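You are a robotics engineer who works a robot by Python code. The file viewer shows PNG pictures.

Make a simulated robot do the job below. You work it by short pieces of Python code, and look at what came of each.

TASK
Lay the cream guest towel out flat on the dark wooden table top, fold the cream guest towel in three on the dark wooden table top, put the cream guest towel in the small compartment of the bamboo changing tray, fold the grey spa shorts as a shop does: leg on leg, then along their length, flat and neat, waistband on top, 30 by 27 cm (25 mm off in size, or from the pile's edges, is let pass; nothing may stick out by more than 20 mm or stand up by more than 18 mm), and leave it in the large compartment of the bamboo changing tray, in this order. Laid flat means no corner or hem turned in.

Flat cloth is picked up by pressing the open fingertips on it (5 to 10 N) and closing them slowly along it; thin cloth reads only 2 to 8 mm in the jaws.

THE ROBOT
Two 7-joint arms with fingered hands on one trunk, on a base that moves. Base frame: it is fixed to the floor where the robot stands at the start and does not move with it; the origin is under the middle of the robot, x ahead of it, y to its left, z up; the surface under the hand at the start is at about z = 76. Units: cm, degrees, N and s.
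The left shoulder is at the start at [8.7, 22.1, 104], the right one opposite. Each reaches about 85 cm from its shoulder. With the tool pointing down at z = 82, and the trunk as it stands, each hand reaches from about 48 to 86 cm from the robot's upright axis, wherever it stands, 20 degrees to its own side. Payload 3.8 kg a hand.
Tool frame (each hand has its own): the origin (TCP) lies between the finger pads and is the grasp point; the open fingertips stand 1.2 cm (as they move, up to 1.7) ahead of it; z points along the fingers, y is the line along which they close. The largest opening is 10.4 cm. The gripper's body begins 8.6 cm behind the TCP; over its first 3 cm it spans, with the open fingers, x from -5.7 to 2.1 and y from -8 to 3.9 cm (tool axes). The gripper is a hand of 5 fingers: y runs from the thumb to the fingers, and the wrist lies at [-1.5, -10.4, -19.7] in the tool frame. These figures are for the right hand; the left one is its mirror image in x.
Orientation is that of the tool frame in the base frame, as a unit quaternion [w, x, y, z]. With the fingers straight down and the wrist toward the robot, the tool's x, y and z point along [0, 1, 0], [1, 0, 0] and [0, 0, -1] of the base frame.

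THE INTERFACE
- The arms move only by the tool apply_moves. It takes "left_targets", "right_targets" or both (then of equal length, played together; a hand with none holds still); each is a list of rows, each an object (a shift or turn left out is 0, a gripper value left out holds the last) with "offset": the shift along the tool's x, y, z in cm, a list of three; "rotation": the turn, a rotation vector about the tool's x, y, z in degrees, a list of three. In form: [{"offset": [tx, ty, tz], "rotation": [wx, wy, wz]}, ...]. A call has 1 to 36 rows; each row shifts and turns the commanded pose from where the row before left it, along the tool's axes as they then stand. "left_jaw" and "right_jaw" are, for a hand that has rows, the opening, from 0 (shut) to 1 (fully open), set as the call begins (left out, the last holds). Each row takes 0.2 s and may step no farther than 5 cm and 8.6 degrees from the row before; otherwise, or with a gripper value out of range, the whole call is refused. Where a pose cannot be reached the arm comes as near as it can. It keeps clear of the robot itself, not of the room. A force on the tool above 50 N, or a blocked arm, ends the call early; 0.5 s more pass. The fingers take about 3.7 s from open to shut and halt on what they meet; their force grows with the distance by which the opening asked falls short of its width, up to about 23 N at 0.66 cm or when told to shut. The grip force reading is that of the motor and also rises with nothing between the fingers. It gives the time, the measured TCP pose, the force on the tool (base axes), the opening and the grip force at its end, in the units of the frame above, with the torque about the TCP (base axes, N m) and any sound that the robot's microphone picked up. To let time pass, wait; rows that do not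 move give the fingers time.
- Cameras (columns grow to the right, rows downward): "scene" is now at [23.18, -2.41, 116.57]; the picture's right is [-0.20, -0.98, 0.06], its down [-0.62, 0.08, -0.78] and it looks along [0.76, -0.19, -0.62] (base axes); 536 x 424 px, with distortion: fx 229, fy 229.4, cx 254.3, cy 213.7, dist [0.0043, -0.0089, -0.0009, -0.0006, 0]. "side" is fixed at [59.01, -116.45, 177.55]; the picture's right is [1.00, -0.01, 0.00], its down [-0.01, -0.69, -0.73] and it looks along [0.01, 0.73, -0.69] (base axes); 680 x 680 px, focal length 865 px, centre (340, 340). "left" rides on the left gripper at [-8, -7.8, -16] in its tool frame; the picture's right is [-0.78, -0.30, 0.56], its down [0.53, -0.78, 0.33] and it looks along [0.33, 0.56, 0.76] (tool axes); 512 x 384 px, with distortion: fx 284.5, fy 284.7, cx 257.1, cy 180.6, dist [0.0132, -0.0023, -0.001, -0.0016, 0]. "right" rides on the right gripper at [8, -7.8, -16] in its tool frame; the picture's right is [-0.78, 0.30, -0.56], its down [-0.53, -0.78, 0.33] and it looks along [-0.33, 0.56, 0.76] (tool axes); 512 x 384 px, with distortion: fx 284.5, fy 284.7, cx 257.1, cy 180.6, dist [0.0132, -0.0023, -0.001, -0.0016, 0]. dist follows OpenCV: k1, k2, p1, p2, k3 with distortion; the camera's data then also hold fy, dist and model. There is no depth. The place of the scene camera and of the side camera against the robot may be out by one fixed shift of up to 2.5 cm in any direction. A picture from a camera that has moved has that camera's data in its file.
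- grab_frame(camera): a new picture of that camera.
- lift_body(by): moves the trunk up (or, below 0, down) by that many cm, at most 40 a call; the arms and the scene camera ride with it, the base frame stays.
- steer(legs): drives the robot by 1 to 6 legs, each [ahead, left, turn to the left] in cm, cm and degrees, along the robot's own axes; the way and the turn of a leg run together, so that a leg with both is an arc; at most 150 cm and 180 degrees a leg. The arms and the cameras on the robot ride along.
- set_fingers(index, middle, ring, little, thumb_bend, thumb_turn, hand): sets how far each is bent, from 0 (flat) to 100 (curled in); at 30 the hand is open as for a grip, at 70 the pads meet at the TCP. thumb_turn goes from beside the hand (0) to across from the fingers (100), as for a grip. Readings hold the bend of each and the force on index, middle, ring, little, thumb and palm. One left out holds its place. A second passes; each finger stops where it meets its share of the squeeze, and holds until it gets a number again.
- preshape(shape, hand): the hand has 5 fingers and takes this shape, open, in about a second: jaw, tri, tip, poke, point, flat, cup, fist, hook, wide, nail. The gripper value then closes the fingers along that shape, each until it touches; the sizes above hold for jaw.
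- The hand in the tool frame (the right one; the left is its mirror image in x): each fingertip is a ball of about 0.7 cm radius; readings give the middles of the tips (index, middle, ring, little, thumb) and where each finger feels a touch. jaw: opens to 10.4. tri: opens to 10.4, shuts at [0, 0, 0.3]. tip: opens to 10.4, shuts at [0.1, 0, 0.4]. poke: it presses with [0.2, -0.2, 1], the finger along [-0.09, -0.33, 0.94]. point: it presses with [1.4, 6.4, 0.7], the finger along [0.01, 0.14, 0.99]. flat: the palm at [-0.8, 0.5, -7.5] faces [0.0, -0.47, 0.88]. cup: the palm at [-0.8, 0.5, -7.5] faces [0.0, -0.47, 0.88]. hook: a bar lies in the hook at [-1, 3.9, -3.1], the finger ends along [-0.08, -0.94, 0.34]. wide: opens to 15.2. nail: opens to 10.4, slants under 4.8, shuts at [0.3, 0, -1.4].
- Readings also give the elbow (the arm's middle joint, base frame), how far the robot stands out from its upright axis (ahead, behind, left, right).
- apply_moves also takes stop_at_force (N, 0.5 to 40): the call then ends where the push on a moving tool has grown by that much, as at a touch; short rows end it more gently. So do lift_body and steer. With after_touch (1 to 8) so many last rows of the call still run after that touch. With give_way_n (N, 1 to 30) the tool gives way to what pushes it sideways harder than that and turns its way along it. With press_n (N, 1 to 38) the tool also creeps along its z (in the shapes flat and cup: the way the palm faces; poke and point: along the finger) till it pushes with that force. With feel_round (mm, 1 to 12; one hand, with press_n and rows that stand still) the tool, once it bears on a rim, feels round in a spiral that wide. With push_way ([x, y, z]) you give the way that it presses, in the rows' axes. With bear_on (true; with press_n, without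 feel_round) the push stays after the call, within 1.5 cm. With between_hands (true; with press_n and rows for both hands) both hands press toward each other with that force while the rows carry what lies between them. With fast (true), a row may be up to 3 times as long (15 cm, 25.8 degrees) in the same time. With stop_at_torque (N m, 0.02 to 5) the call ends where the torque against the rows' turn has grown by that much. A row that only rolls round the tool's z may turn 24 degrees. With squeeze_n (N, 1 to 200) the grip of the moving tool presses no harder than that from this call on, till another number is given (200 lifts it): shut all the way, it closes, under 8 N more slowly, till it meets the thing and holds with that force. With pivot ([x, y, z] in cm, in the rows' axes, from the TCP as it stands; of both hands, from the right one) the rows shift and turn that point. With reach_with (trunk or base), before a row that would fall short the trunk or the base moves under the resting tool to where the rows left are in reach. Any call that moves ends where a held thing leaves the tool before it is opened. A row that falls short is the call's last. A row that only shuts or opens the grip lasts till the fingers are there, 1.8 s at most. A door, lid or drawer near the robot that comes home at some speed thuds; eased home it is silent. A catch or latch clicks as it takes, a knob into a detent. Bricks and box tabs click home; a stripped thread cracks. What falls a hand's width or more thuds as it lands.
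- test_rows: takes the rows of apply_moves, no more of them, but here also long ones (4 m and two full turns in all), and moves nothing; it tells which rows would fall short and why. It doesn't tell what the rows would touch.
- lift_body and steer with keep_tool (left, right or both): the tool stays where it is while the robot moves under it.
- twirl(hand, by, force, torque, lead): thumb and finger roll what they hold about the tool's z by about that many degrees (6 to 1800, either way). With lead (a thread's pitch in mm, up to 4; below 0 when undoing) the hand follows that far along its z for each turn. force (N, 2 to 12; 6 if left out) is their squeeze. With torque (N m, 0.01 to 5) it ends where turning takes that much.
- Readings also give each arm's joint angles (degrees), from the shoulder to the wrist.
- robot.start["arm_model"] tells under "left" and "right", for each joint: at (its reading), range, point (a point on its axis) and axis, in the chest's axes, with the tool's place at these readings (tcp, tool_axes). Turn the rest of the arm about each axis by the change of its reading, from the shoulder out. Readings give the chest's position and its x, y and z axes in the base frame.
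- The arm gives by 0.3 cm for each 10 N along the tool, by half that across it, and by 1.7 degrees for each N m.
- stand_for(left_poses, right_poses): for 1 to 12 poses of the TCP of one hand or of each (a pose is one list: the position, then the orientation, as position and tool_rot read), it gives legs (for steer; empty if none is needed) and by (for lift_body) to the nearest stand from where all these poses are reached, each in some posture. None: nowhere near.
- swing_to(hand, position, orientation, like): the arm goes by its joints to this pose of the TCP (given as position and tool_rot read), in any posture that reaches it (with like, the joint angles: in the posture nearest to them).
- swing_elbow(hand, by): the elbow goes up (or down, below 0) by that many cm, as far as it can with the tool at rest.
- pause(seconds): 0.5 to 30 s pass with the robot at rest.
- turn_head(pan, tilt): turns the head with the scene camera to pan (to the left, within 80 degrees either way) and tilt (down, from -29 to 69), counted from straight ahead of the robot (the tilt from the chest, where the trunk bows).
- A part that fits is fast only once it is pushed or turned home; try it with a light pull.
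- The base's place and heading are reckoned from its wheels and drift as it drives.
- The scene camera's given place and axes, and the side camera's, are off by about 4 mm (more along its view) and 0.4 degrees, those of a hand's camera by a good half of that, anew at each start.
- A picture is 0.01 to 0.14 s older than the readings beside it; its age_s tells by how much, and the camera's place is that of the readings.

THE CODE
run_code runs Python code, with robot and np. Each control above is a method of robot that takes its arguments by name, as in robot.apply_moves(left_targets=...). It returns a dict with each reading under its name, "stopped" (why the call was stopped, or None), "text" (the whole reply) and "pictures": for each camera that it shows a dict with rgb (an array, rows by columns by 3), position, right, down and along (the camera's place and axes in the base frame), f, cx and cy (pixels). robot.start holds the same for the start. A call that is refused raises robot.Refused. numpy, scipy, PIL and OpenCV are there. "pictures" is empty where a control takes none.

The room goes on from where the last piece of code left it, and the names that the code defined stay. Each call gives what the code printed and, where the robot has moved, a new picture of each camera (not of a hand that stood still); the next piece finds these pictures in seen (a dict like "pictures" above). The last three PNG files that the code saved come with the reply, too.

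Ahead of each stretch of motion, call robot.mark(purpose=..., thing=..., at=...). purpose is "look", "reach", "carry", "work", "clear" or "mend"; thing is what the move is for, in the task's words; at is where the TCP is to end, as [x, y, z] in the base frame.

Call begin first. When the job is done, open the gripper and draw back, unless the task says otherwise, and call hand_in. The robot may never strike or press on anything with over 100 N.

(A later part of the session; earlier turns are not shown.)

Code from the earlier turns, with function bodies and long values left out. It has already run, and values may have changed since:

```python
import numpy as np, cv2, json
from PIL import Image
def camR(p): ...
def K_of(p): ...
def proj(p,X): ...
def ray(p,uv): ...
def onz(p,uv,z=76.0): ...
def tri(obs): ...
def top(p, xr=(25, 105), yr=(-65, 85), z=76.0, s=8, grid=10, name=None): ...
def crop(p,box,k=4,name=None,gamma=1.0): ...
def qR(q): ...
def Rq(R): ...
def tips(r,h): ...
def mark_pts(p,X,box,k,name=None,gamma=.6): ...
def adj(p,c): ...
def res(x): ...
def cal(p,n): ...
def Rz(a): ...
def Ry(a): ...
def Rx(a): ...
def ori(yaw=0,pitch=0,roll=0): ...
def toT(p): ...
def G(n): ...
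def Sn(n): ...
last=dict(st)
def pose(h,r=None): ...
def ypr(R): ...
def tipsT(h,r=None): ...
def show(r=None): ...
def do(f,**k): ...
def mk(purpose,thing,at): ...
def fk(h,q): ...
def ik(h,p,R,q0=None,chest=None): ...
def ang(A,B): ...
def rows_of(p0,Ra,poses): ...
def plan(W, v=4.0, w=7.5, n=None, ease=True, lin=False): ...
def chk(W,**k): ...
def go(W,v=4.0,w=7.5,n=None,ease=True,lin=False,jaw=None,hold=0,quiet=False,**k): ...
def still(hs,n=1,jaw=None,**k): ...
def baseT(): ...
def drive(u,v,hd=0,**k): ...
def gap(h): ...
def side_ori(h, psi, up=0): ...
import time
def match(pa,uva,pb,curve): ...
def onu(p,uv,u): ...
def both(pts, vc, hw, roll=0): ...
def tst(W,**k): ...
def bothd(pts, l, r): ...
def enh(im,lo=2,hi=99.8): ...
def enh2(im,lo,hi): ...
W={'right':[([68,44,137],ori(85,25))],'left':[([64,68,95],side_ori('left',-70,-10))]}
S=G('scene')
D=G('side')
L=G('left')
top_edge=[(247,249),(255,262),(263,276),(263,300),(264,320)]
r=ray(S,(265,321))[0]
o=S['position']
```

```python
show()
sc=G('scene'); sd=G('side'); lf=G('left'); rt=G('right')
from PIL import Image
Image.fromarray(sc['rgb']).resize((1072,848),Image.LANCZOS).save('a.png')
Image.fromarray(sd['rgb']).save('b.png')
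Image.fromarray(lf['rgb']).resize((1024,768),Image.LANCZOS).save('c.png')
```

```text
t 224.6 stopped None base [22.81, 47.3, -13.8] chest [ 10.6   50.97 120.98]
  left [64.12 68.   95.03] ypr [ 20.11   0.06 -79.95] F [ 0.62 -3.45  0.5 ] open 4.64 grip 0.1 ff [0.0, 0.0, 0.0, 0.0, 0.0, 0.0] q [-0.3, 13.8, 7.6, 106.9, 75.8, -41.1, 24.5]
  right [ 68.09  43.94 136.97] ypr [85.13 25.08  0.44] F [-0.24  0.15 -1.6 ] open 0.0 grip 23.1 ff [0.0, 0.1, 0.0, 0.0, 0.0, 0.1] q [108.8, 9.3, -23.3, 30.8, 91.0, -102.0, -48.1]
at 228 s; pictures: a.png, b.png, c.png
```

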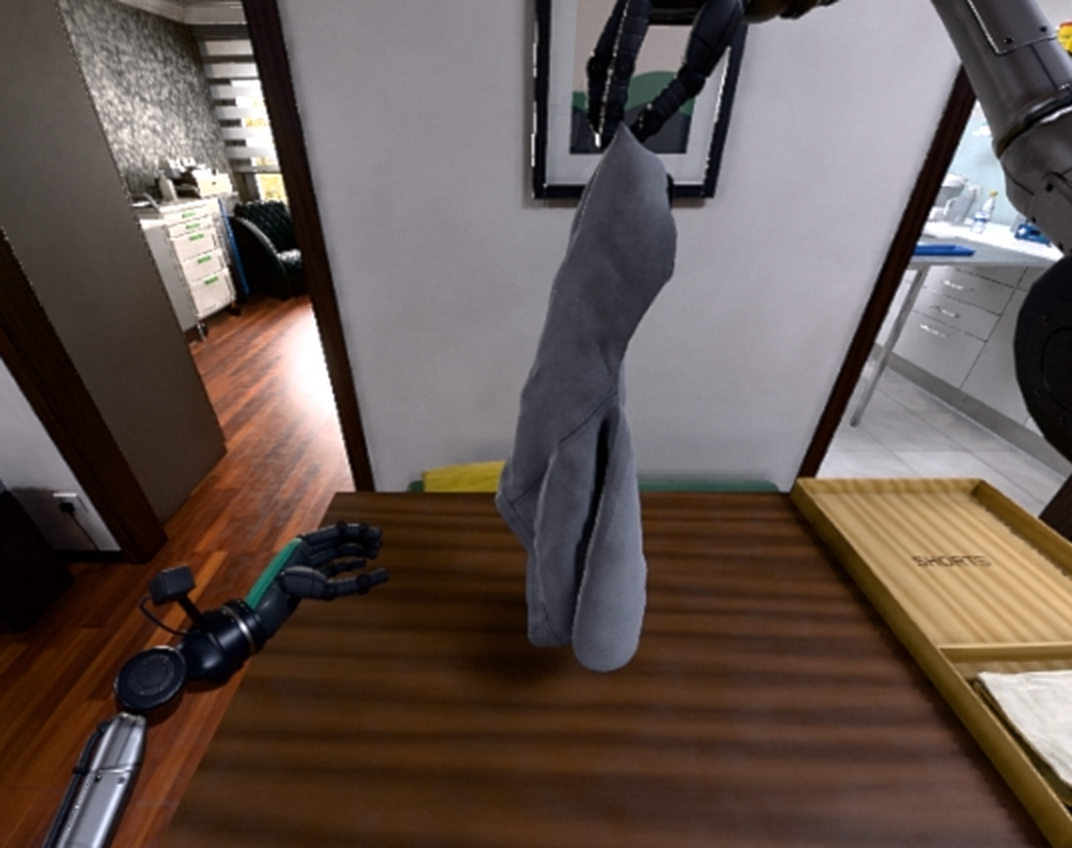

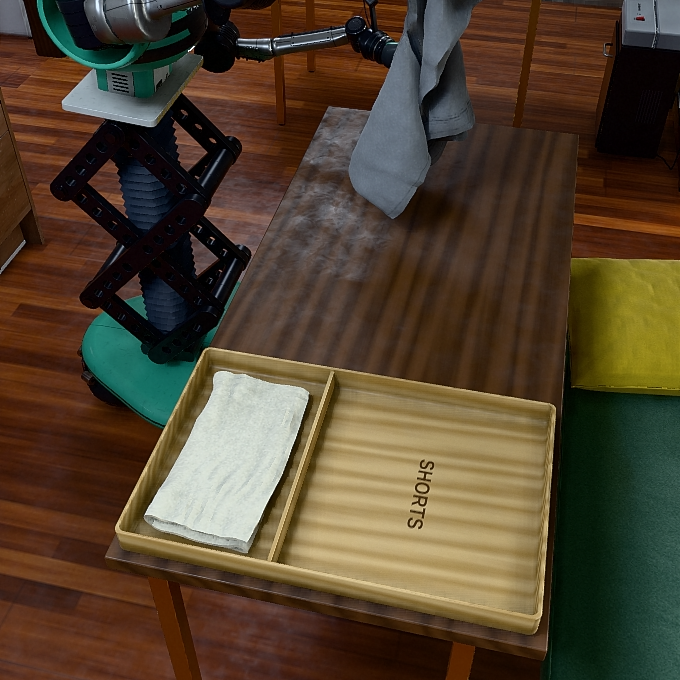

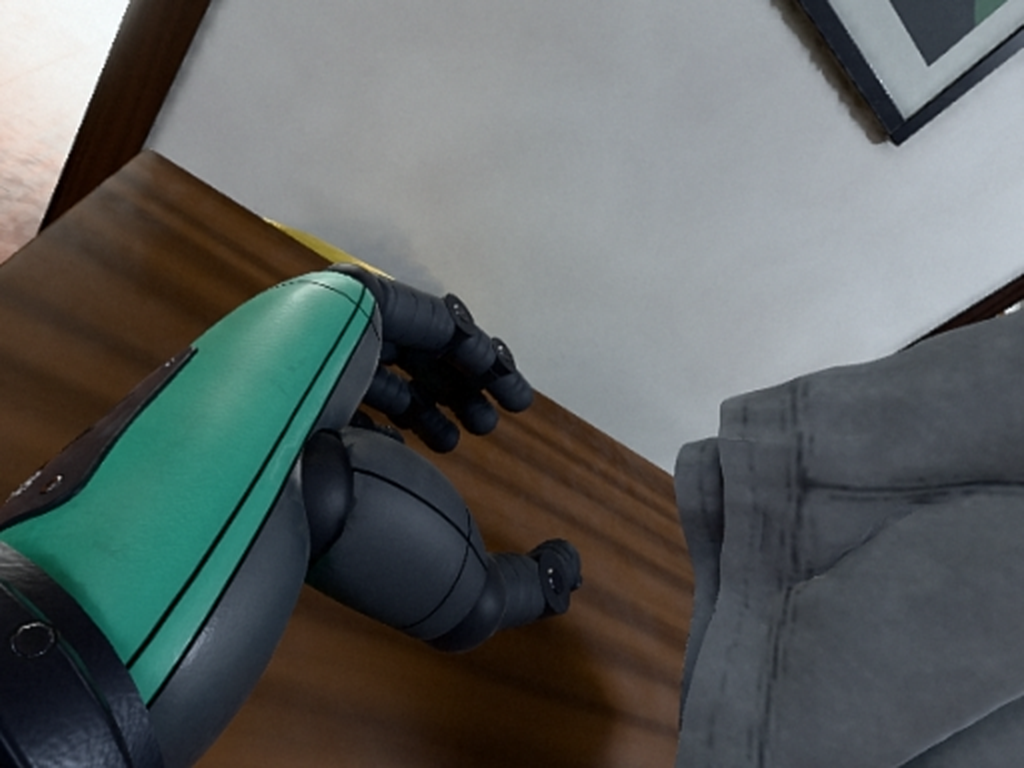

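```python
crop(sc,(225,190,345,350),6,'a.png',gamma=0.7)
crop(sd,(330,0,500,230),4,'b.png',gamma=0.7)
crop(rt,(0,0,512,384),2,'c.png',gamma=0.7)
for psi,up in ((-70,-10),(-70,30),(0,0),(-90,0)):
    print(psi,up); print(np.round(side_ori('left',psi,up),2))
print(np.round(ori(0,0,0),2)); print(np.round(ori(0,45,0),2))
print(sc['position'],sd['position'],lf['position'],rt['position'])
```

```text
-70 -10
[[-0.06  0.94  0.34]
 [ 0.16  0.34 -0.93]
 [-0.98  0.   -0.17]]
-70 30
[[ 0.17  0.94  0.3 ]
 [-0.47  0.34 -0.81]
 [-0.87  0.    0.5 ]]
0 0
[[ 0.  0.  1.]
 [ 0.  1.  0.]
 [-1.  0.  0.]]
-90 0
[[ 0.  1.  0.]
 [ 0.  0. -1.]
 [-1.  0.  0.]]
[[ 0.  1.  0.]
 [ 1.  0.  0.]
 [ 0.  0. -1.]]
[[ 0.    0.71  0.71]
 [ 1.    0.    0.  ]
 [ 0.    0.71 -0.71]]
[ 26.31  52.4  136.33] [ 84.91 -97.5  179.25] [ 51.81  78.86 105.79] [ 58.93  30.93 148.23]
at 228 s; pictures: a.png, b.png, c.png
```

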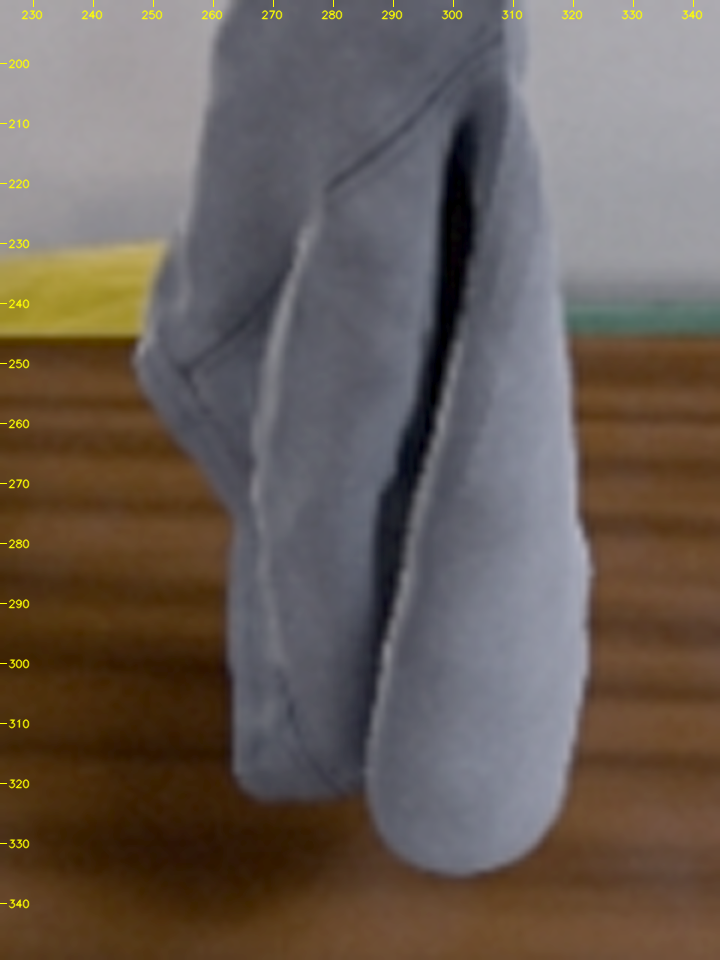

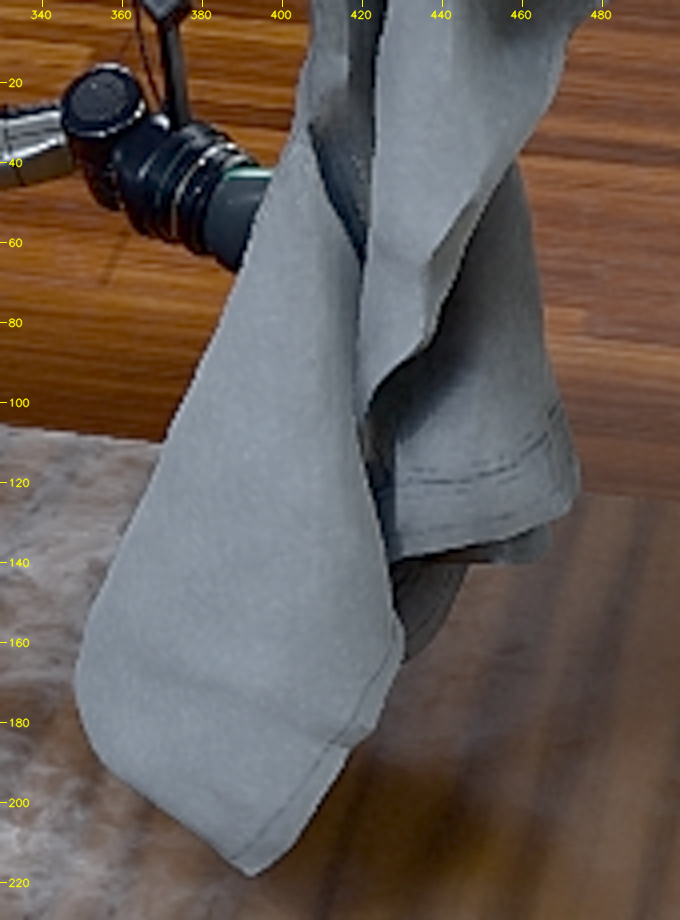

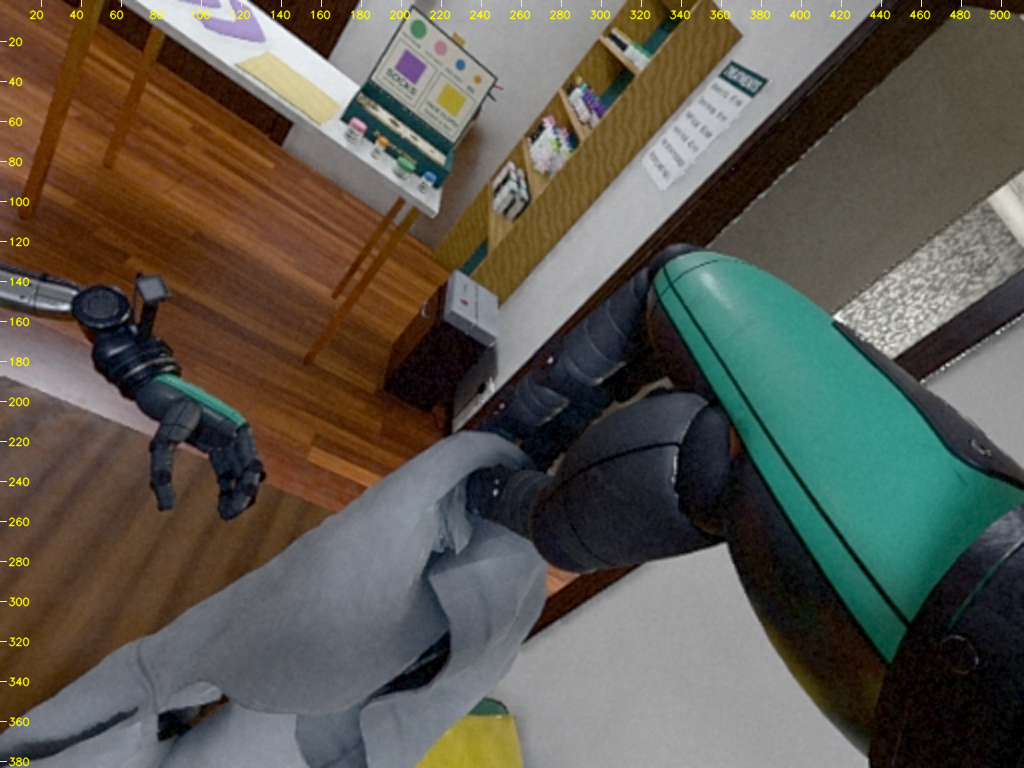

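```python
am=robot.start['arm_model']['left']
print({k:(v if k in('tcp',) else type(v)) for k,v in am.items()})
try:
    print([j['range'] for j in am['joints']])
except Exception as e: print(am)
from scipy.spatial.transform import Rotation as Rot
def Rz(a): return Rot.from_euler('z',a,degrees=True).as_matrix()
def Rx(a): return Rot.from_euler('x',a,degrees=True).as_matrix()
def Ry(a): return Rot.from_euler('y',a,degrees=True).as_matrix()
print('right yaw')
for p in ([62,44,152],[55,44,152],[55,38,150]):
  for yaw,pit in ((85,25),(120,45),(135,45),(150,45),(135,70),(150,70),(0,45),(-45,45),(-90,45)):
    q,e=ik('right',np.array(p,float),ori(yaw,pit,0)); print(p,yaw,pit,np.round(q),np.round(e,1))
print('left top-edge')
for p in ([62,40,101],[55,45,101]):
  for psi in (-90,-110,-130):
    for up in (20,45):
      q,e=ik('left',np.array(p,float),side_ori('left',psi,up)); print(p,psi,up,np.round(q),np.round(e,1))
print('left index down')
for p in ([61,50,103],):
  for psi in (0,-30,-60):
    for up in (20,45,70):
      q,e=ik('left',np.array(p,float),side_ori('left',psi,up)@Rz(179)); print(p,psi,up,np.round(q),np.round(e,1))
```

```text
{'at': <class 'list'>, 'range': <class 'list'>, 'point': <class 'list'>, 'axis': <class 'list'>, 'slides': <class 'list'>, 'tcp': [40.98, 20.32, 7.43], 'tool_axes': <class 'list'>}
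{'at': [108.48, 66.75, -59.09, 129.43, 79.19, -97.58, 58.27], 'range': [[-66.0, 170.0], [-23.0, 147.0], [-147.0, 147.0], [2.0, 144.0], [-164.0, 164.0], [-115.0, 115.0], [-172.0, 172.0]], 'point': [[3.96, 15.21, 0.02], [3.96, 22.11, 0.02], [7.24, 30.16, 1.12], [16.62, 47.94, 5.86], [20.82, 40.53, 12.67], [25.59, 21.68, 23.6], [29.96, 21.71, 20.26]], 'axis': [[0.0, -1.0, 0.0], [-0.3173, 0.0, 0.9483], [-0.3744, -0.9188, -0.1253], [0.7198, -0.2028, -0.6639], [-0.2137, 0.8452, -0.4899], [-0.5137, -0.5238, -0.6795], [-0.7955, -0.006, 0.606]], 'slides': [False, False, False, False, False, False, False], 'tcp': [40.98, 20.32, 7.43], 'tool_axes': [[-0.0033, 1.0, 0.0056], [0.9627, 0.0016, 0.2706], [0.2706, 0.0062, -0.9627]]}
right yaw
[62, 44, 152] 85 25 [ 133.    4.  -13.   11.   81. -106.  -45.] 2.5
[62, 44, 152] 120 45 [ 122.    6.  -22.   11.  125. -113.  -53.] 7.1
[62, 44, 152] 135 45 [ 119.    9.  -52.   20.  162. -113.  -53.] 10.7
[62, 44, 152] 150 45 [ 112.    8.  -42.   29.  162. -113.  -49.] 14.6
[62, 44, 152] 135 70 [ 112.   -1.   18.   11.  112. -112.  -44.] 6.7
[62, 44, 152] 150 70 [ 109.    0.  -23.   15.  162. -113.  -40.] 9.7
[62, 44, 152] 0 45 [ 112.   14.  -38.   90.   27. -102.   38.] 0.0
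[62, 44, 152] -45 45 [ 147.   -0.  -94.   58.   48. -113.   68.] 0.0
[62, 44, 152] -90 45 [ 151.  -21. -145.   31.   81. -113.   71.] 9.9
[55, 44, 152] 85 25 [ 123.   10.  -20.   39.   95. -109.  -26.] 0.0
[55, 44, 152] 120 45 [ 127.    9.  -59.   14.  162. -113.  -51.] 2.1
[55, 44, 152] 135 45 [ 119.   10.  -48.   26.  162. -113.  -48.] 5.8
[55, 44, 152] 150 45 [ 112.    8.  -37.   35.  162. -113.  -43.] 9.8
[55, 44, 152] 135 70 [ 115.    1.  -11.   11.  142. -113.  -43.] 1.3
[55, 44, 152] 150 70 [ 109.   -0.  -21.   20.  162. -113.  -37.] 4.2
[55, 44, 152] 0 45 [ 121.   21.  -45.  100.   40. -108.   48.] 0.0
[55, 44, 152] -45 45 [ 164.    4. -107.   72.   71. -113.   78.] 0.0
[55, 44, 152] -90 45 [ 101.  -21.  -25.   61.  -93. -113.   18.] 11.7
[55, 38, 150] 85 25 [ 118.   17.  -19.   45.   99. -113.  -26.] 0.0
[55, 38, 150] 120 45 [ 121.   20.  -56.   26.  162. -113.  -49.] 2.1
[55, 38, 150] 135 45 [ 113.   19.  -45.   36.  162. -113.  -45.] 6.2
[55, 38, 150] 150 45 [ 106.   15.  -32.   44.  162. -113.  -39.] 10.2
[55, 38, 150] 135 70 [ 109.   10.  -28.   21.  162. -113.  -40.] 1.0
[55, 38, 150] 150 70 [ 103.    6.  -17.   30.  162. -113.  -31.] 4.1
[55, 38, 150] 0 45 [ 115.   32.  -40.  108.   44. -107.   46.] 0.0
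[55, 38, 150] -45 45 [ 164.   16. -107.   87.   69. -113.   81.] 0.0
[55, 38, 150] -90 45 [  99.  -21.  -19.   64.  -98. -113.   18.] 7.4
left top-edge
[62, 40, 101] -90 20 [  9. -15. -11.  88.  94. -41.   1.] 0.0
[62, 40, 101] -90 45 [ 12. -21.  -8.  69. 131. -51. -23.] 0.0
[62, 40, 101] -110 20 [ 22. -12.  -7.  73.  97. -62.   6.] 0.0
[62, 40, 101] -110 45 [ 23. -21.   1.  58. 115. -68.  -3.] 0.0
[62, 40, 101] -130 20 [ 41. -13.  -0.  46.  96. -84.   4.] 0.0
[62, 40, 101] -130 45 [ 41. -18.   7.  32. 109. -86.   3.] 0.0
[55, 45, 101] -90 20 [ -6. -10. -10. 106.  95. -44.   5.] 0.0
[55, 45, 101] -90 45 [ -5. -21.  -6.  89. 121. -55. -12.] 0.0
[55, 45, 101] -110 20 [  7.  -6.  -7.  94.  99. -63.  12.] 0.0
[55, 45, 101] -110 45 [  5. -17.  -3.  82. 114. -69.   6.] 0.0
[55, 45, 101] -130 20 [ 22.  -5.  -7.  76. 103. -83.  14.] 0.0
[55, 45, 101] -130 45 [ 17. -15.  -0.  68. 111. -85.  17.] 0.0
left index down
[61, 50, 103] 0 20 [  2.  16. -33. 116. 159.  -2. 113.] 0.0
[61, 50, 103] 0 45 [ -2.  -8. -14.  96. 130. -46. 112.] 0.0
[61, 50, 103] 0 70 [ 13. -15.  -2.  71. 130. -78.  91.] 0.0
[61, 50, 103] -30 20 [ 13.  25. -27. 105. 130. -37. 164.] 0.0
[61, 50, 103] -30 45 [ 12.   3. -14.  85. 132. -68. 135.] 0.0
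[61, 50, 103] -30 70 [ 28. -11.  -1.  53. 129. -99. 112.] 0.0
[61, 50, 103] -60 20 [ 42.  33. -50.  79. -22.  69. -22.] 0.0
[61, 50, 103] -60 45 [  32.    1.  -11.   57.  130. -100.  150.] 0.0
[61, 50, 103] -60 70 [  46.    1.  -38.   33.  162. -113.  119.] 2.2
at 228 s; pictures: none, as the robot has not moved
```

```python
for p in ([52,42,149],[50,46,149],[48,44,149],[52,48,147]):
  for yaw,pit in ((110,45),(120,50),(130,55),(140,60)):
    q,e=ik('right',np.array(p,float),ori(yaw,pit,0)); print(p,yaw,pit,np.round(q),np.round(e,1))
print('left top-edge')
for p in ([42,44,99],[42,50,99],[48,52,95],[52,56,90]):
  for psi in (-125,-145):
    for up in (40,):
      q,e=ik('left',np.array(p,float),side_ori('left',psi,up)); print(p,psi,up,np.round(q),np.round(e,1))
print(last.keys())
print({k:last[k] for k in last if 'stand' in k or 'out' in k or 'reach' in k})
print(last['text'])
```

```text
[52, 42, 149] 110 45 [ 104.   10.   -6.   53.  116. -108.  -28.] 0.0
[52, 42, 149] 120 50 [ 105.    7.   -3.   43.  121. -112.  -32.] 0.0
[52, 42, 149] 130 55 [ 111.   10.  -25.   31.  147. -113.  -41.] 0.0
[52, 42, 149] 140 60 [ 108.    9.  -32.   31.  162. -113.  -41.] 1.3
[50, 46, 149] 110 45 [ 101.    8.   -8.   61.  116. -102.  -23.] 0.0
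[50, 46, 149] 120 50 [ 101.    4.   -5.   54.  121. -106.  -28.] 0.0
[50, 46, 149] 130 55 [ 102.   -0.   -2.   45.  126. -110.  -31.] 0.0
[50, 46, 149] 140 60 [ 106.   -1.   -9.   34.  139. -113.  -36.] 0.0
[48, 44, 149] 110 45 [  99.   10.   -6.   67.  118. -102.  -19.] 0.0
[48, 44, 149] 120 50 [  98.    6.   -4.   61.  124. -105.  -23.] 0.0
[48, 44, 149] 130 55 [  98.    2.   -2.   54.  129. -108.  -26.] 0.0
[48, 44, 149] 140 60 [  99.   -2.    1.   47.  134. -111.  -26.] 0.0
[52, 48, 147] 110 45 [  99.    6.   -9.   60.  114. -102.  -27.] 0.0
[52, 48, 147] 120 50 [ 100.    2.   -6.   51.  119. -106.  -32.] 0.0
[52, 48, 147] 130 55 [ 103.   -2.   -3.   39.  123. -111.  -37.] 0.0
[52, 48, 147] 140 60 [ 110.    3.  -38.   25.  162. -113.  -47.] 0.2
left top-edge
[42, 44, 99] -125 40 [-10.  -8. -12.  96. 113. -76.  10.] 0.0
[42, 44, 99] -145 40 [  3.  -6. -14.  84. 114. -90.  19.] 0.0
[42, 50, 99] -125 40 [-11.  -5.  -5.  99. 117. -82.  14.] 0.0
[42, 50, 99] -145 40 [  1.  -1.  -9.  88. 119. -94.  23.] 0.0
[48, 52, 95] -125 40 [  2.  -5.  -0.  79. 117. -88.  10.] 0.0
[48, 52, 95] -145 40 [  15.   -1.   -6.   64.  119. -101.   16.] 0.0
[52, 56, 90] -125 40 [ 16.  -3.   7.  54. 115. -98.   3.] 0.0
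[52, 56, 90] -145 40 [  37.    4.  -18.   24.  129. -111.   -2.] 0.0
dict_keys(['stopped', 'text', 't', 'left_position', 'left_tool_rot', 'left_ft_force', 'left_wrist_torque', 'left_opening', 'left_grip_force', 'left_shape', 'left_bend', 'left_finger forces', 'left_fingertips', 'left_joint angles', 'left_elbow', 'right_position', 'right_tool_rot', 'right_ft_force', 'right_wrist_torque', 'right_opening', 'right_grip_force', 'right_shape', 'right_bend', 'right_finger forces', 'right_fingertips', 'right_joint angles', 'right_elbow', 'trunk travel left (down, up)', 'robot x, y, heading', 'stands out', 'chest position', 'chest axes', 'head pan, tilt', 'pictures', 'arm_model', "right joints allow a turn about the tool's z of", 'left_mean force', 'right_mean force', "left joints allow a turn about the tool's z of", 'left_touch', 'right_touch'])
{'stands out': [63.0, 39.0, 38.0, 32.0], "right joints allow a turn about the tool's z of": [150.0, 0.0], "left joints allow a turn about the tool's z of": [170.0, -160.0]}
t: 224.6
left_position: [78.22, 51.15, 95.03]
left_tool_rot: [0.48, 0.51, 0.572, -0.427]
left_ft_force: [-0.2, -3.5, 0.5]
left_wrist_torque: [0.09, -0.01, 0.32]
left_opening: 4.64
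left_grip_force: 0.1
left_shape: jaw
left_bend: [52.0, 52.0, 52.0, 52.0, 51.0, 100.0]
left_finger forces: [0.0, 0.0, 0.0, 0.0, 0.0, 0.0]
left_fingertips: [[-0.57, 3.08, 0.37], [1.06, 2.98, 0.41], [2.67, 3.11, -0.01], [4.32, 3.27, -1.13], [0.02, -2.96, 0.29]]
left_joint angles: [-0.3, 13.8, 7.6, 106.9, 75.8, -41.1, 24.5]
left_elbow: [33.41, 74.71, 92.3]
right_position: [76.47, 26.83, 136.97]
right_tool_rot: [0.031, 0.155, 0.964, 0.215]
right_ft_force: [-0.2, 0.2, -1.6]
right_wrist_torque: [-0.15, -0.02, -0.05]
right_opening: 0.0
right_grip_force: 23.1
right_shape: jaw
right_bend: [68.0, 70.0, 72.0, 72.0, 69.0, 100.0]
right_finger forces: [0.0, 0.1, 0.0, 0.0, 0.0, 0.1]
right_fingertips: [[0.66, 0.59, 0.42], [-1.07, 0.58, 0.55], [-2.76, -0.08, -0.03], [-4.32, 0.28, -1.19], [0.06, -1.08, 0.4]]
right_joint angles: [108.8, 9.3, -23.3, 30.8, 91.0, -102.0, -48.1]
right_elbow: [46.79, 14.8, 130.4]
left joints allow a turn about the tool's z of: [170.0, -160.0]
right joints allow a turn about the tool's z of: [150.0, 0.0]
trunk travel left (down, up): [-28.2, 17.5]
robot x, y, heading: [22.81, 47.3, -13.8]
stands out: [63.0, 39.0, 38.0, 32.0]
chest position: [22.21, 47.09, 120.98]
chest axes: [[0.9689, -0.2335, -0.0823], [0.2343, 0.9722, 0.0002], [0.0799, -0.0195, 0.9966]]
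head pan, tilt: [0.1, 27.1]
at 228 s; pictures: none, as the robot has not moved
```

```python
W={'right':[(np.array([51,45,152.]),ori(125,55,0))],'left':[(np.array([55,61,99.]),side_ori('left',-128,32))]}
ok=tst(W,v=2.5,w=6)
print(ok)
if ok:
    mk('reach','grey spa shorts',[55,61,99])
    go(W,v=2.5,w=6,hold=4)
    do(robot.turn_head,pan=-8,tilt=50)
    print(gap('right'))
```

```text
14 every row is in reach
left 
True
t 231.5 stopped None base [22.81, 47.3, -13.8] chest [ 10.61  51.01 121.  ]
  left [54.97 61.01 98.97] ypr [ -38.09    0.07 -122.01] F [ 0.2  -2.11 -1.8 ] open 4.64 grip 0.1 ff [0.1, 0.0, 0.1, 0.1, 0.0, 0.1] q [18.6, 12.1, -3.7, 70.3, 127.9, -90.0, 13.7]
  right [ 51.    45.07 151.98] ypr [124.88  54.49   0.01] F [-0.82  0.83 -0.4 ] open 0.0 grip 22.8 ff [0.1, 0.0, 0.0, 0.1, 0.0, 0.1] q [110.7, 5.9, -14.5, 35.7, 133.8, -107.0, -35.6]
  err {'right': [-0.0, 0.07, -0.02], 'left': [-0.03, 0.01, -0.03]}
[1.67 1.6  0.94]
at 233 s; pictures: scene, right, left, side
```

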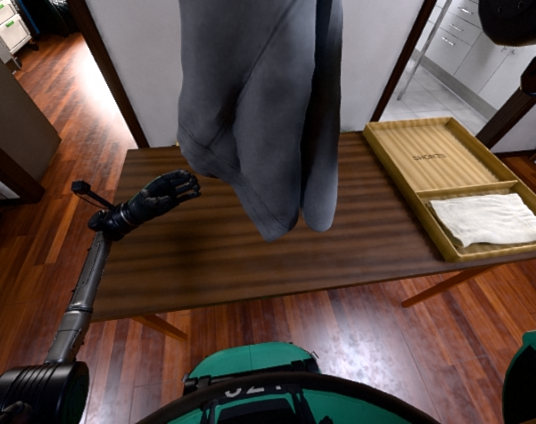

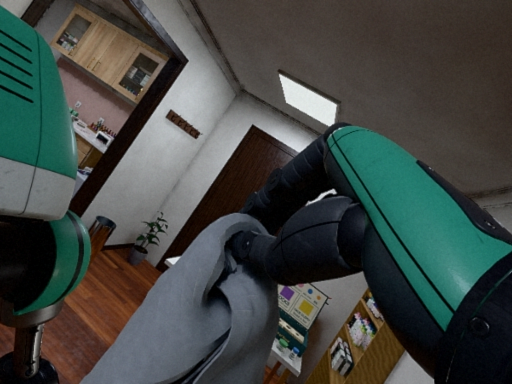

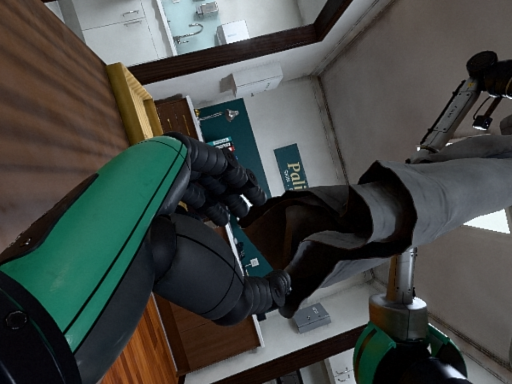

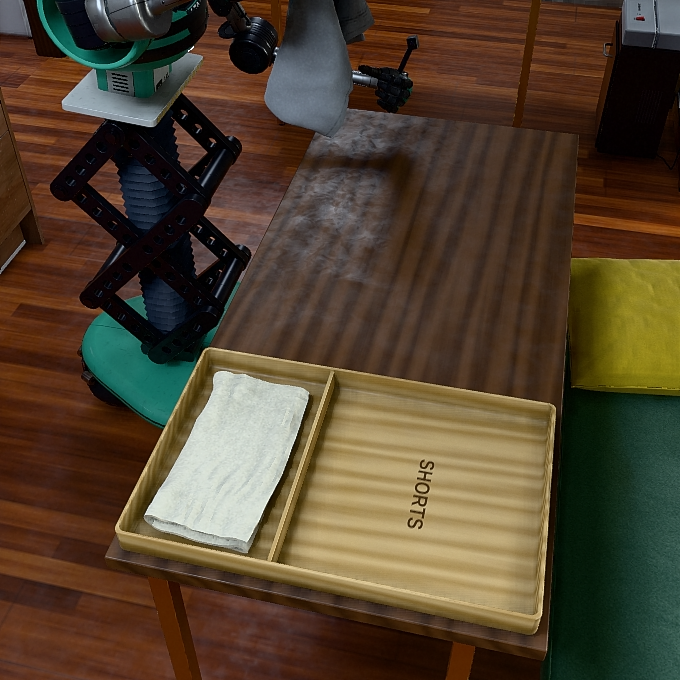

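```python
sc=G('scene'); sd=G('side'); lf=G('left')
crop(sc,(165,60,350,250),5,'a.png',gamma=0.6)
crop(lf,(220,130,460,340),4,'b.png',gamma=0.55)
crop(sd,(250,0,420,150),5,'c.png',gamma=0.7)
print(sc['position'],lf['position'])
```

```text
[ 23.77  51.08 132.31] [59.8  79.91 97.4 ]
at 233 s; pictures: a.png, b.png, c.png
```

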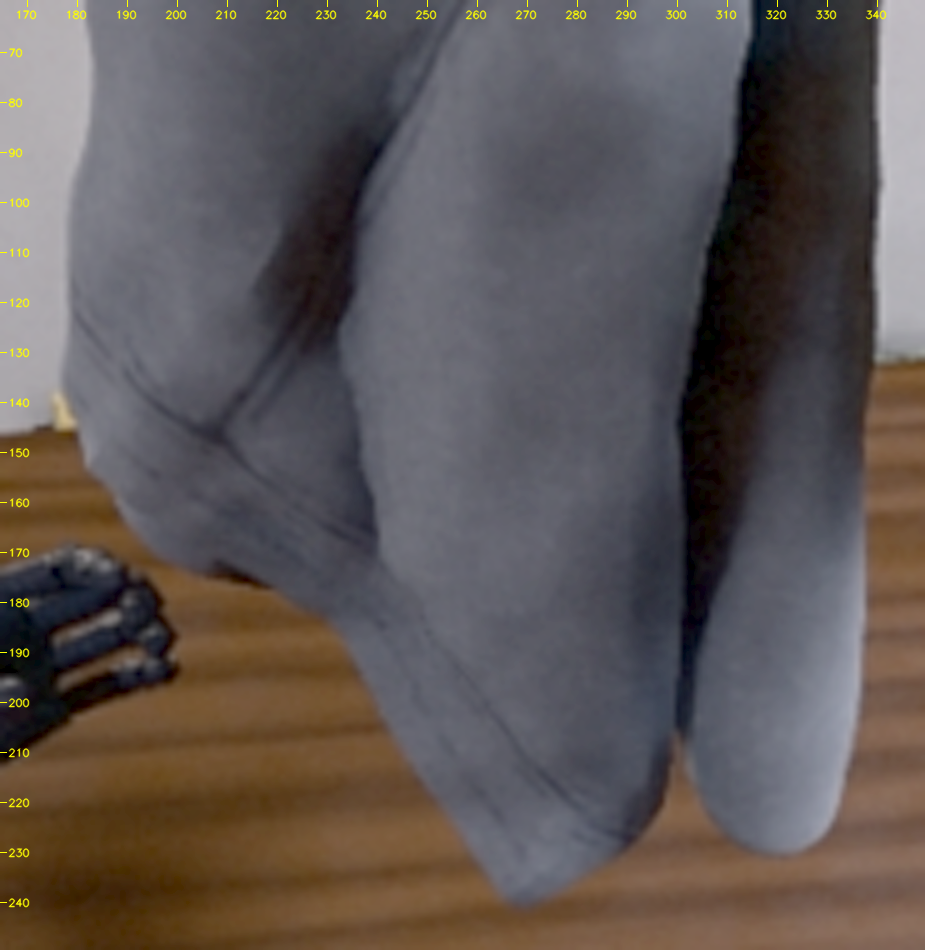

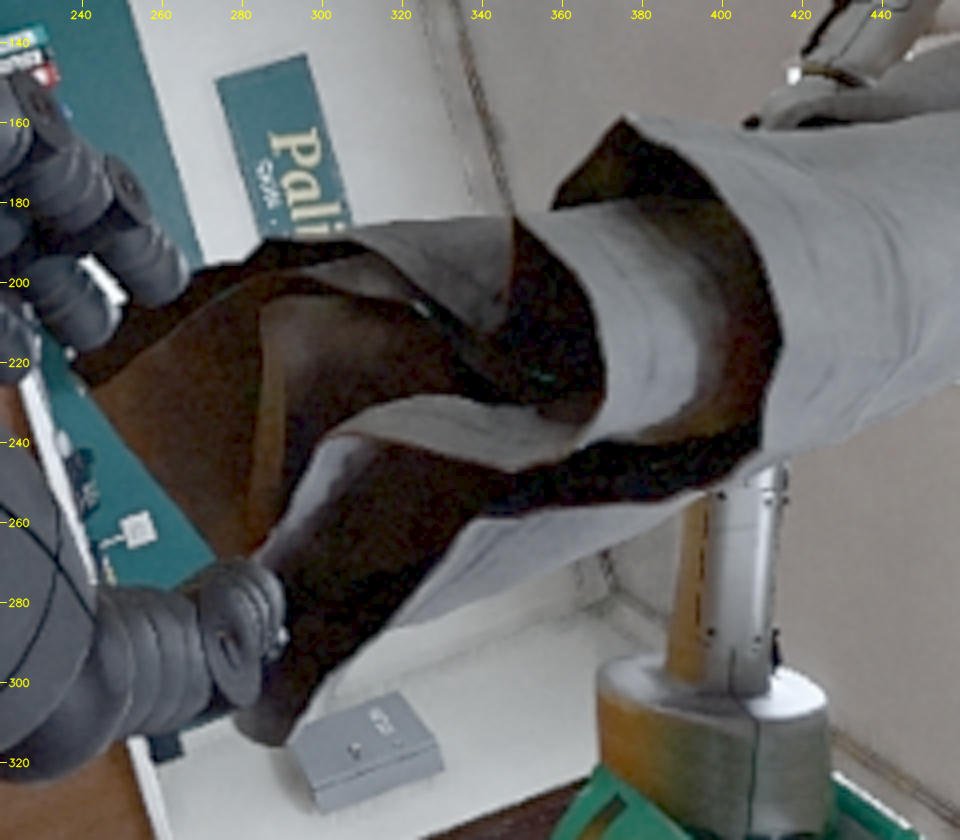

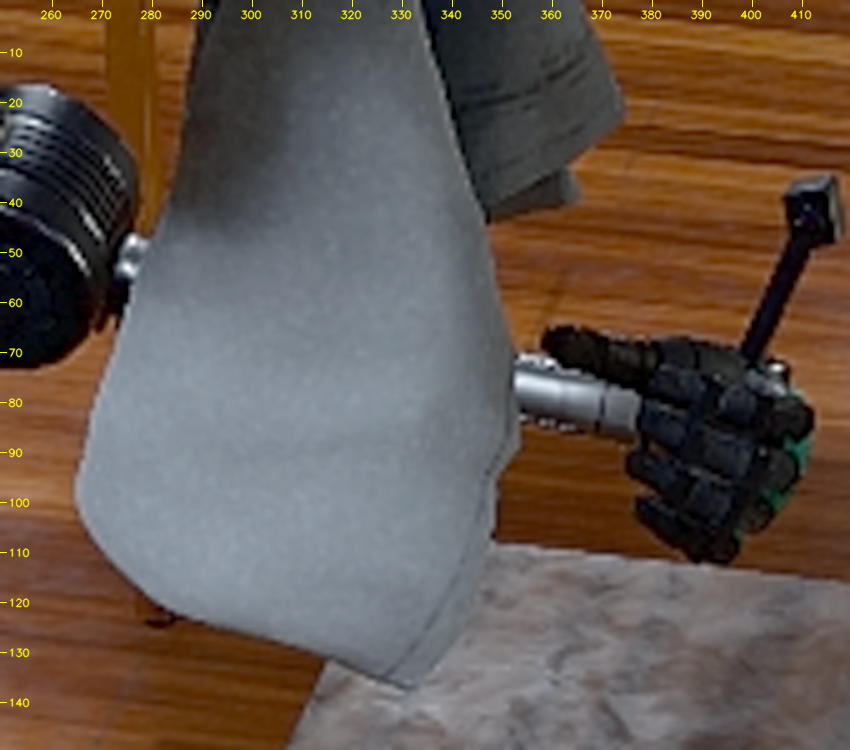

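```python
show()
curve=[(278,310),(285,315),(291,315),(302,297),(318,286),(337,259),(365,256),(395,252),(410,242),(415,215),(400,180),(376,159)]
for uv in [(268,241),(257,220),(245,202),(232,183),(218,177),(197,170),(183,153),(178,135)]:
    print(uv, match(sc,uv,lf,curve))
print(tri([(sc,(268,241)),(lf,(289,315))]))
print(tri([(sc,(268,241)),(lf,(289,315)),(sd,(282,124))]))
print(tri([(lf,(241,224)),(sd,(332,137))]))
```

```text
t 232.8 stopped None base [22.81, 47.3, -13.7] chest [ 10.6  51.  121. ]
  left [54.97 61.01 98.97] ypr [ -38.08    0.12 -121.86] F [ 0.18 -2.01 -1.9 ] open 4.64 grip 0.1 ff [0.0, 0.0, 0.1, 0.0, 0.0, 0.1] q [18.6, 12.1, -3.7, 70.3, 127.9, -90.0, 13.7]
  right [ 50.99  45.07 151.97] ypr [124.71  54.5    0.1 ] F [-0.99  0.69 -0.6 ] open 0.0 grip 22.5 ff [0.1, 0.1, 0.1, 0.0, 0.0, 0.0] q [110.7, 5.9, -14.5, 35.7, 133.8, -107.0, -35.6]
(268, 241) (array([ 40.64,  46.15, 100.38]), array([284.96, 314.97]))
(257, 220) (array([ 42.96,  47.63, 103.12]), array([304.41, 295.34]))
(245, 202) (array([ 44.88,  49.21, 105.4 ]), array([322.87, 279.08]))
(232, 183) (array([ 47.18,  50.83, 107.33]), array([339.39, 258.74]))
(218, 177) (array([ 47.66,  52.75, 108.31]), array([354.87, 257.09]))
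(197, 170) (array([ 48.52,  55.57, 109.18]), array([375.7 , 254.57]))
(183, 153) (array([ 49.18,  56.92, 111.83]), array([409.4, 242.4]))
(178, 135) (array([ 52.4 ,  57.6 , 112.39]), array([411.53, 206.91]))
(array([ 40.45,  46.2 , 100.83]), [array([ 0.1, -0.3]), array([-0.1,  0.4])])
(array([41.01, 45.09, 98.46]), [array([5.2, 2.8]), array([-21.1,  -1.8]), array([  0.6, -16.4])])
(array([51.91, 38.  , 98.18]), [array([-3.1, -2.3]), array([-2.2, -2.2])])
at 233 s; pictures: none, as the robot has not moved
```

```python
W={'left':[(np.array([49.5,51.0,98.0]),side_ori('left',-138,40))]}
ok=tst(W,v=2.0,w=5)
if ok:
    mk('reach','grey spa shorts',[49.5,51,98])
    go(W,v=2.0,w=5,hold=2,jaw={'left':0.8})
    sc=G('scene'); sd=G('side'); lf=G('left')
    crop(sc,(185,120,350,270),5,'a.png',gamma=0.6)
    crop(lf,(180,110,460,350),4,'b.png',gamma=0.5)
    print(tipsT('left'))
```

```text
8 every row is in reach
left 
t 235.3 stopped None base [22.81, 47.3, -13.7] chest [ 10.61  51.   120.96]
  left [49.55 50.99 97.96] ypr [ -47.96   -0.09 -129.92] F [ 0.39 -2.48 -2.1 ] open 8.24 grip 0.1 ff [0.0, 0.0, 0.0, 0.0, 0.0, 0.0] q [13.6, 5.6, -15.4, 73.6, 129.8, -86.4, 13.9]
  right [ 50.99  45.07 151.97] ypr [124.88  54.49   0.01] F [-1.23  0.42 -0.5 ] open 0.0 grip 23.2 ff [0.1, 0.0, 0.1, 0.0, 0.0, 0.1] q [110.8, 5.9, -14.5, 35.5, 133.8, -107.1, -35.6]
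  err {'left': [0.05, -0.01, -0.04]}
[[52.85 47.5  98.68]
 [51.97 46.77 97.43]
 [51.47 46.14 95.91]
 [51.7  46.15 93.68]
 [45.96 54.51 98.17]]
at 235 s; pictures: scene, left, side, a.png, b.png
```

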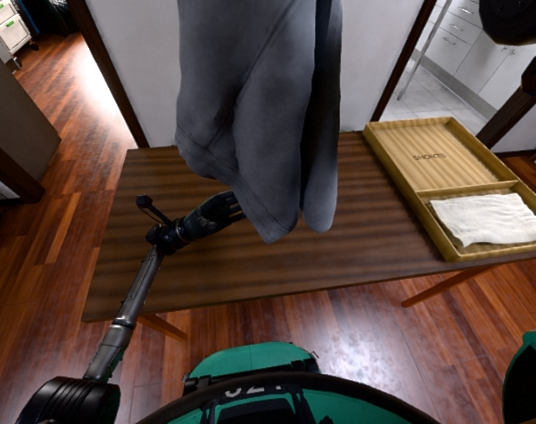

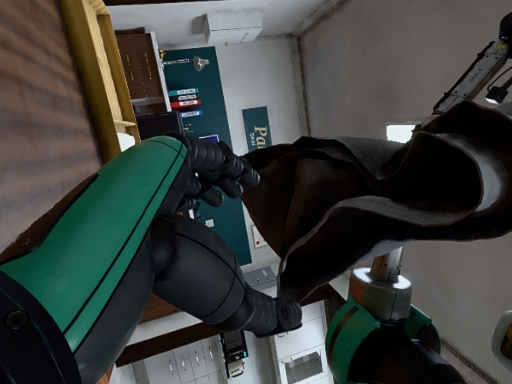

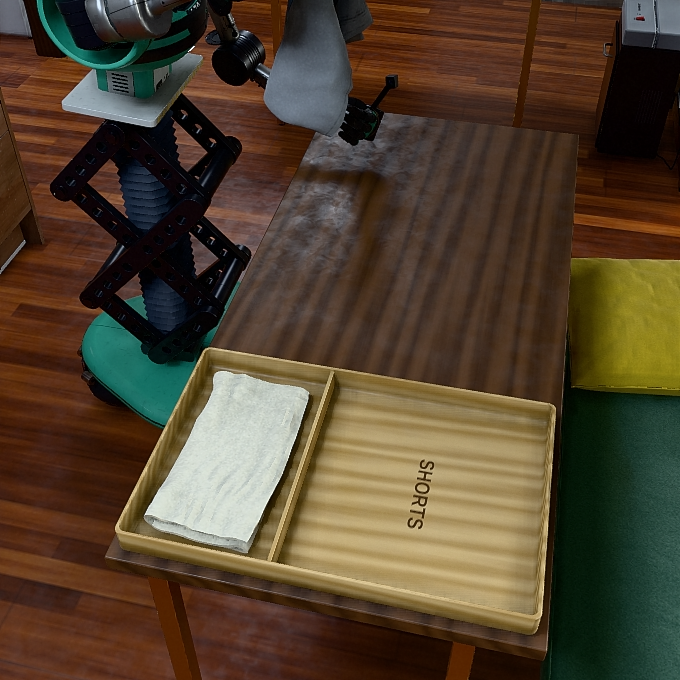

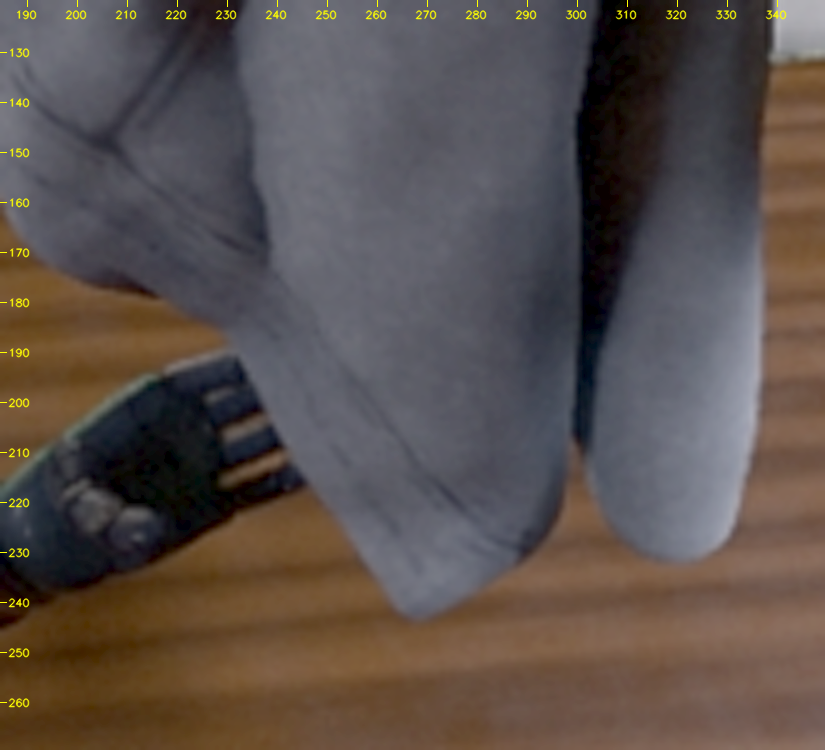

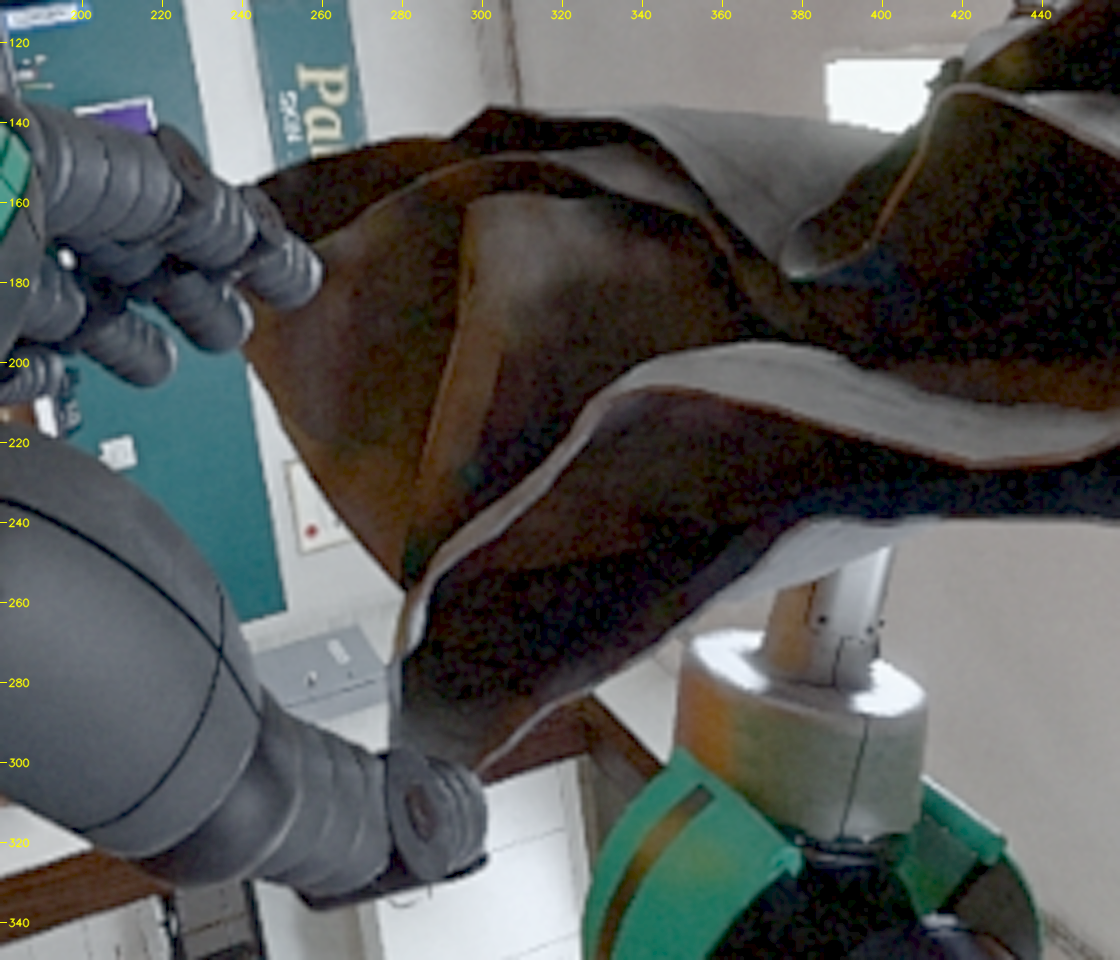

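```python
def moved_cam(c,p1,R1,p0,R0):
    d=dict(c); M=R0@R1.T
    d['position']=p0+M@(np.array(c['position'])-p1)
    for k in('right','down','along'): d[k]=M@np.array(c[k])
    return d
p1,R1=pose('left')
old=moved_cam(lf,p1,R1,np.array([54.97,61.01,98.97]),side_ori('left',-128,32))
print(old['position'])
for a,b in [((287,315),(286,308)),((300,238),(330,210)),((347,247),(425,226)),((284,268),(287,252)),((337,259),(378,239)),((318,286),(335,279))]:
    print(a,b,tri([(old,a),(lf,b)]))
curve=[(282,315),(298,303),(318,286),(330,281),(350,267),(370,247),(380,239),(420,238)]
for uv in [(266,242),(257,224),(245,204),(231,185)]:
    print(uv, match(sc,uv,lf,curve))
cin=[(279,300),(278,280),(282,268),(287,252),(310,235),(330,210),(345,206),(380,213),(425,226),(460,222)]
for uv in [(284,270),(292,255),(300,240),(315,237),(347,247)]:
    print('in',uv, match(old,uv,lf,cin))
```

```text
[59.76 79.86 97.36]
(287, 315) (286, 308) (array([ 41.08,  47.54, 100.23]), [array([-1.4,  3.1]), array([ 2.1, -4.1])])
(300, 238) (330, 210) (array([ 50.08,  50.07, 103.79]), [array([0.1, 3.8]), array([ 0.4, -5.4])])
(347, 247) (425, 226) (array([ 50.01,  56.  , 106.45]), [array([0.2, 2.6]), array([ 0.1, -4. ])])
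(284, 268) (287, 252) (array([ 45.85,  46.38, 101.45]), [array([-1.5,  5.3]), array([ 2.6, -7. ])])
(337, 259) (378, 239) (array([ 47.26,  51.36, 106.8 ]), [array([0. , 2.2]), array([ 0.3, -3.1])])
(318, 286) (335, 279) (array([ 43.78,  49.17, 104.32]), [array([-1.3,  5. ]), array([ 2.2, -6.7])])
(266, 242) (array([ 40.04,  46.62, 101.19]), array([295.51, 304.87]))
(257, 224) (array([ 42.08,  47.77, 103.36]), array([320.59, 284.92]))
(245, 204) (array([ 44.19,  49.28, 105.78]), array([353.02, 263.98]))
(231, 185) (array([ 46.72,  51.01, 107.37]), array([382.01, 238.95]))
in (284, 270) (array([ 47.34,  49.27, 101.35]), array([300.18, 242.26]))
in (292, 255) (array([ 49.22,  50.82, 102.4 ]), array([319.55, 223.07]))
in (300, 240) (array([ 51.09,  53.12, 103.14]), array([344.55, 206.12]))
in (315, 237) (array([ 49.32,  48.53, 105.91]), array([344.55, 206.12]))
in (347, 247) (array([ 48.44,  51.47, 108.22]), array([394.7 , 217.25]))
at 235 s; pictures: none, as the robot has not moved
```

```python
def frame(z,y):
    z=np.array(z,float); z/=np.linalg.norm(z); y=np.array(y,float); y-=z*(y@z); y/=np.linalg.norm(y)
    return np.column_stack([np.cross(y,z),y,z])
Rg=frame((-0.27,-0.75,0.6),(0.55,-0.62,-0.52))
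print(np.round(Rg,2))
g=np.array([42.8,45.0,103.5])
W={'left':[(g-6*Rg[:,2],Rg),(g,Rg)]}
ok=tst(W,v=1.5,w=5)
if ok:
    mk('reach','grey spa shorts',g)
    go(W,v=1.5,w=5,hold=2)
    sc=G('scene'); lf=G('left')
    crop(sc,(185,120,350,270),5,'a.png',gamma=0.6)
    crop(lf,(160,110,440,350),4,'b.png',gamma=0.5)
    print(tipsT('left'))
```

```text
[[-0.78  0.56 -0.27]
 [-0.19 -0.63 -0.75]
 [-0.59 -0.53  0.6 ]]
13 every row is in reach
left 
t 238.4 stopped None base [22.81, 47.3, -13.7] chest [ 10.6  51.  121. ]
  left [ 42.75  44.98 103.56] ypr [ -48.    -32.   -135.23] F [ 0.43 -3.08 -1.6 ] open 8.24 grip 0.0 ff [0.0, 0.0, 0.0, 0.1, 0.1, 0.0] q [-3.0, 24.6, -26.9, 119.2, 111.7, -47.2, 57.7]
  right [ 50.95  45.11 151.97] ypr [124.88  54.49   0.01] F [-1.09  0.67 -0.3 ] open 0.0 grip 22.8 ff [0.0, 0.0, 0.1, 0.0, 0.0, 0.0] q [110.6, 5.9, -14.4, 36.0, 133.8, -106.9, -35.5]
  err {'left': [-0.05, -0.02, 0.06]}
[[ 45.86  41.8  101.62]
 [ 44.5   41.44 100.68]
 [ 43.38  41.3   99.39]
 [ 42.65  42.07  97.41]
 [ 39.77  47.87 106.41]]
at 238 s; pictures: scene, left, side, a.png, b.png
```

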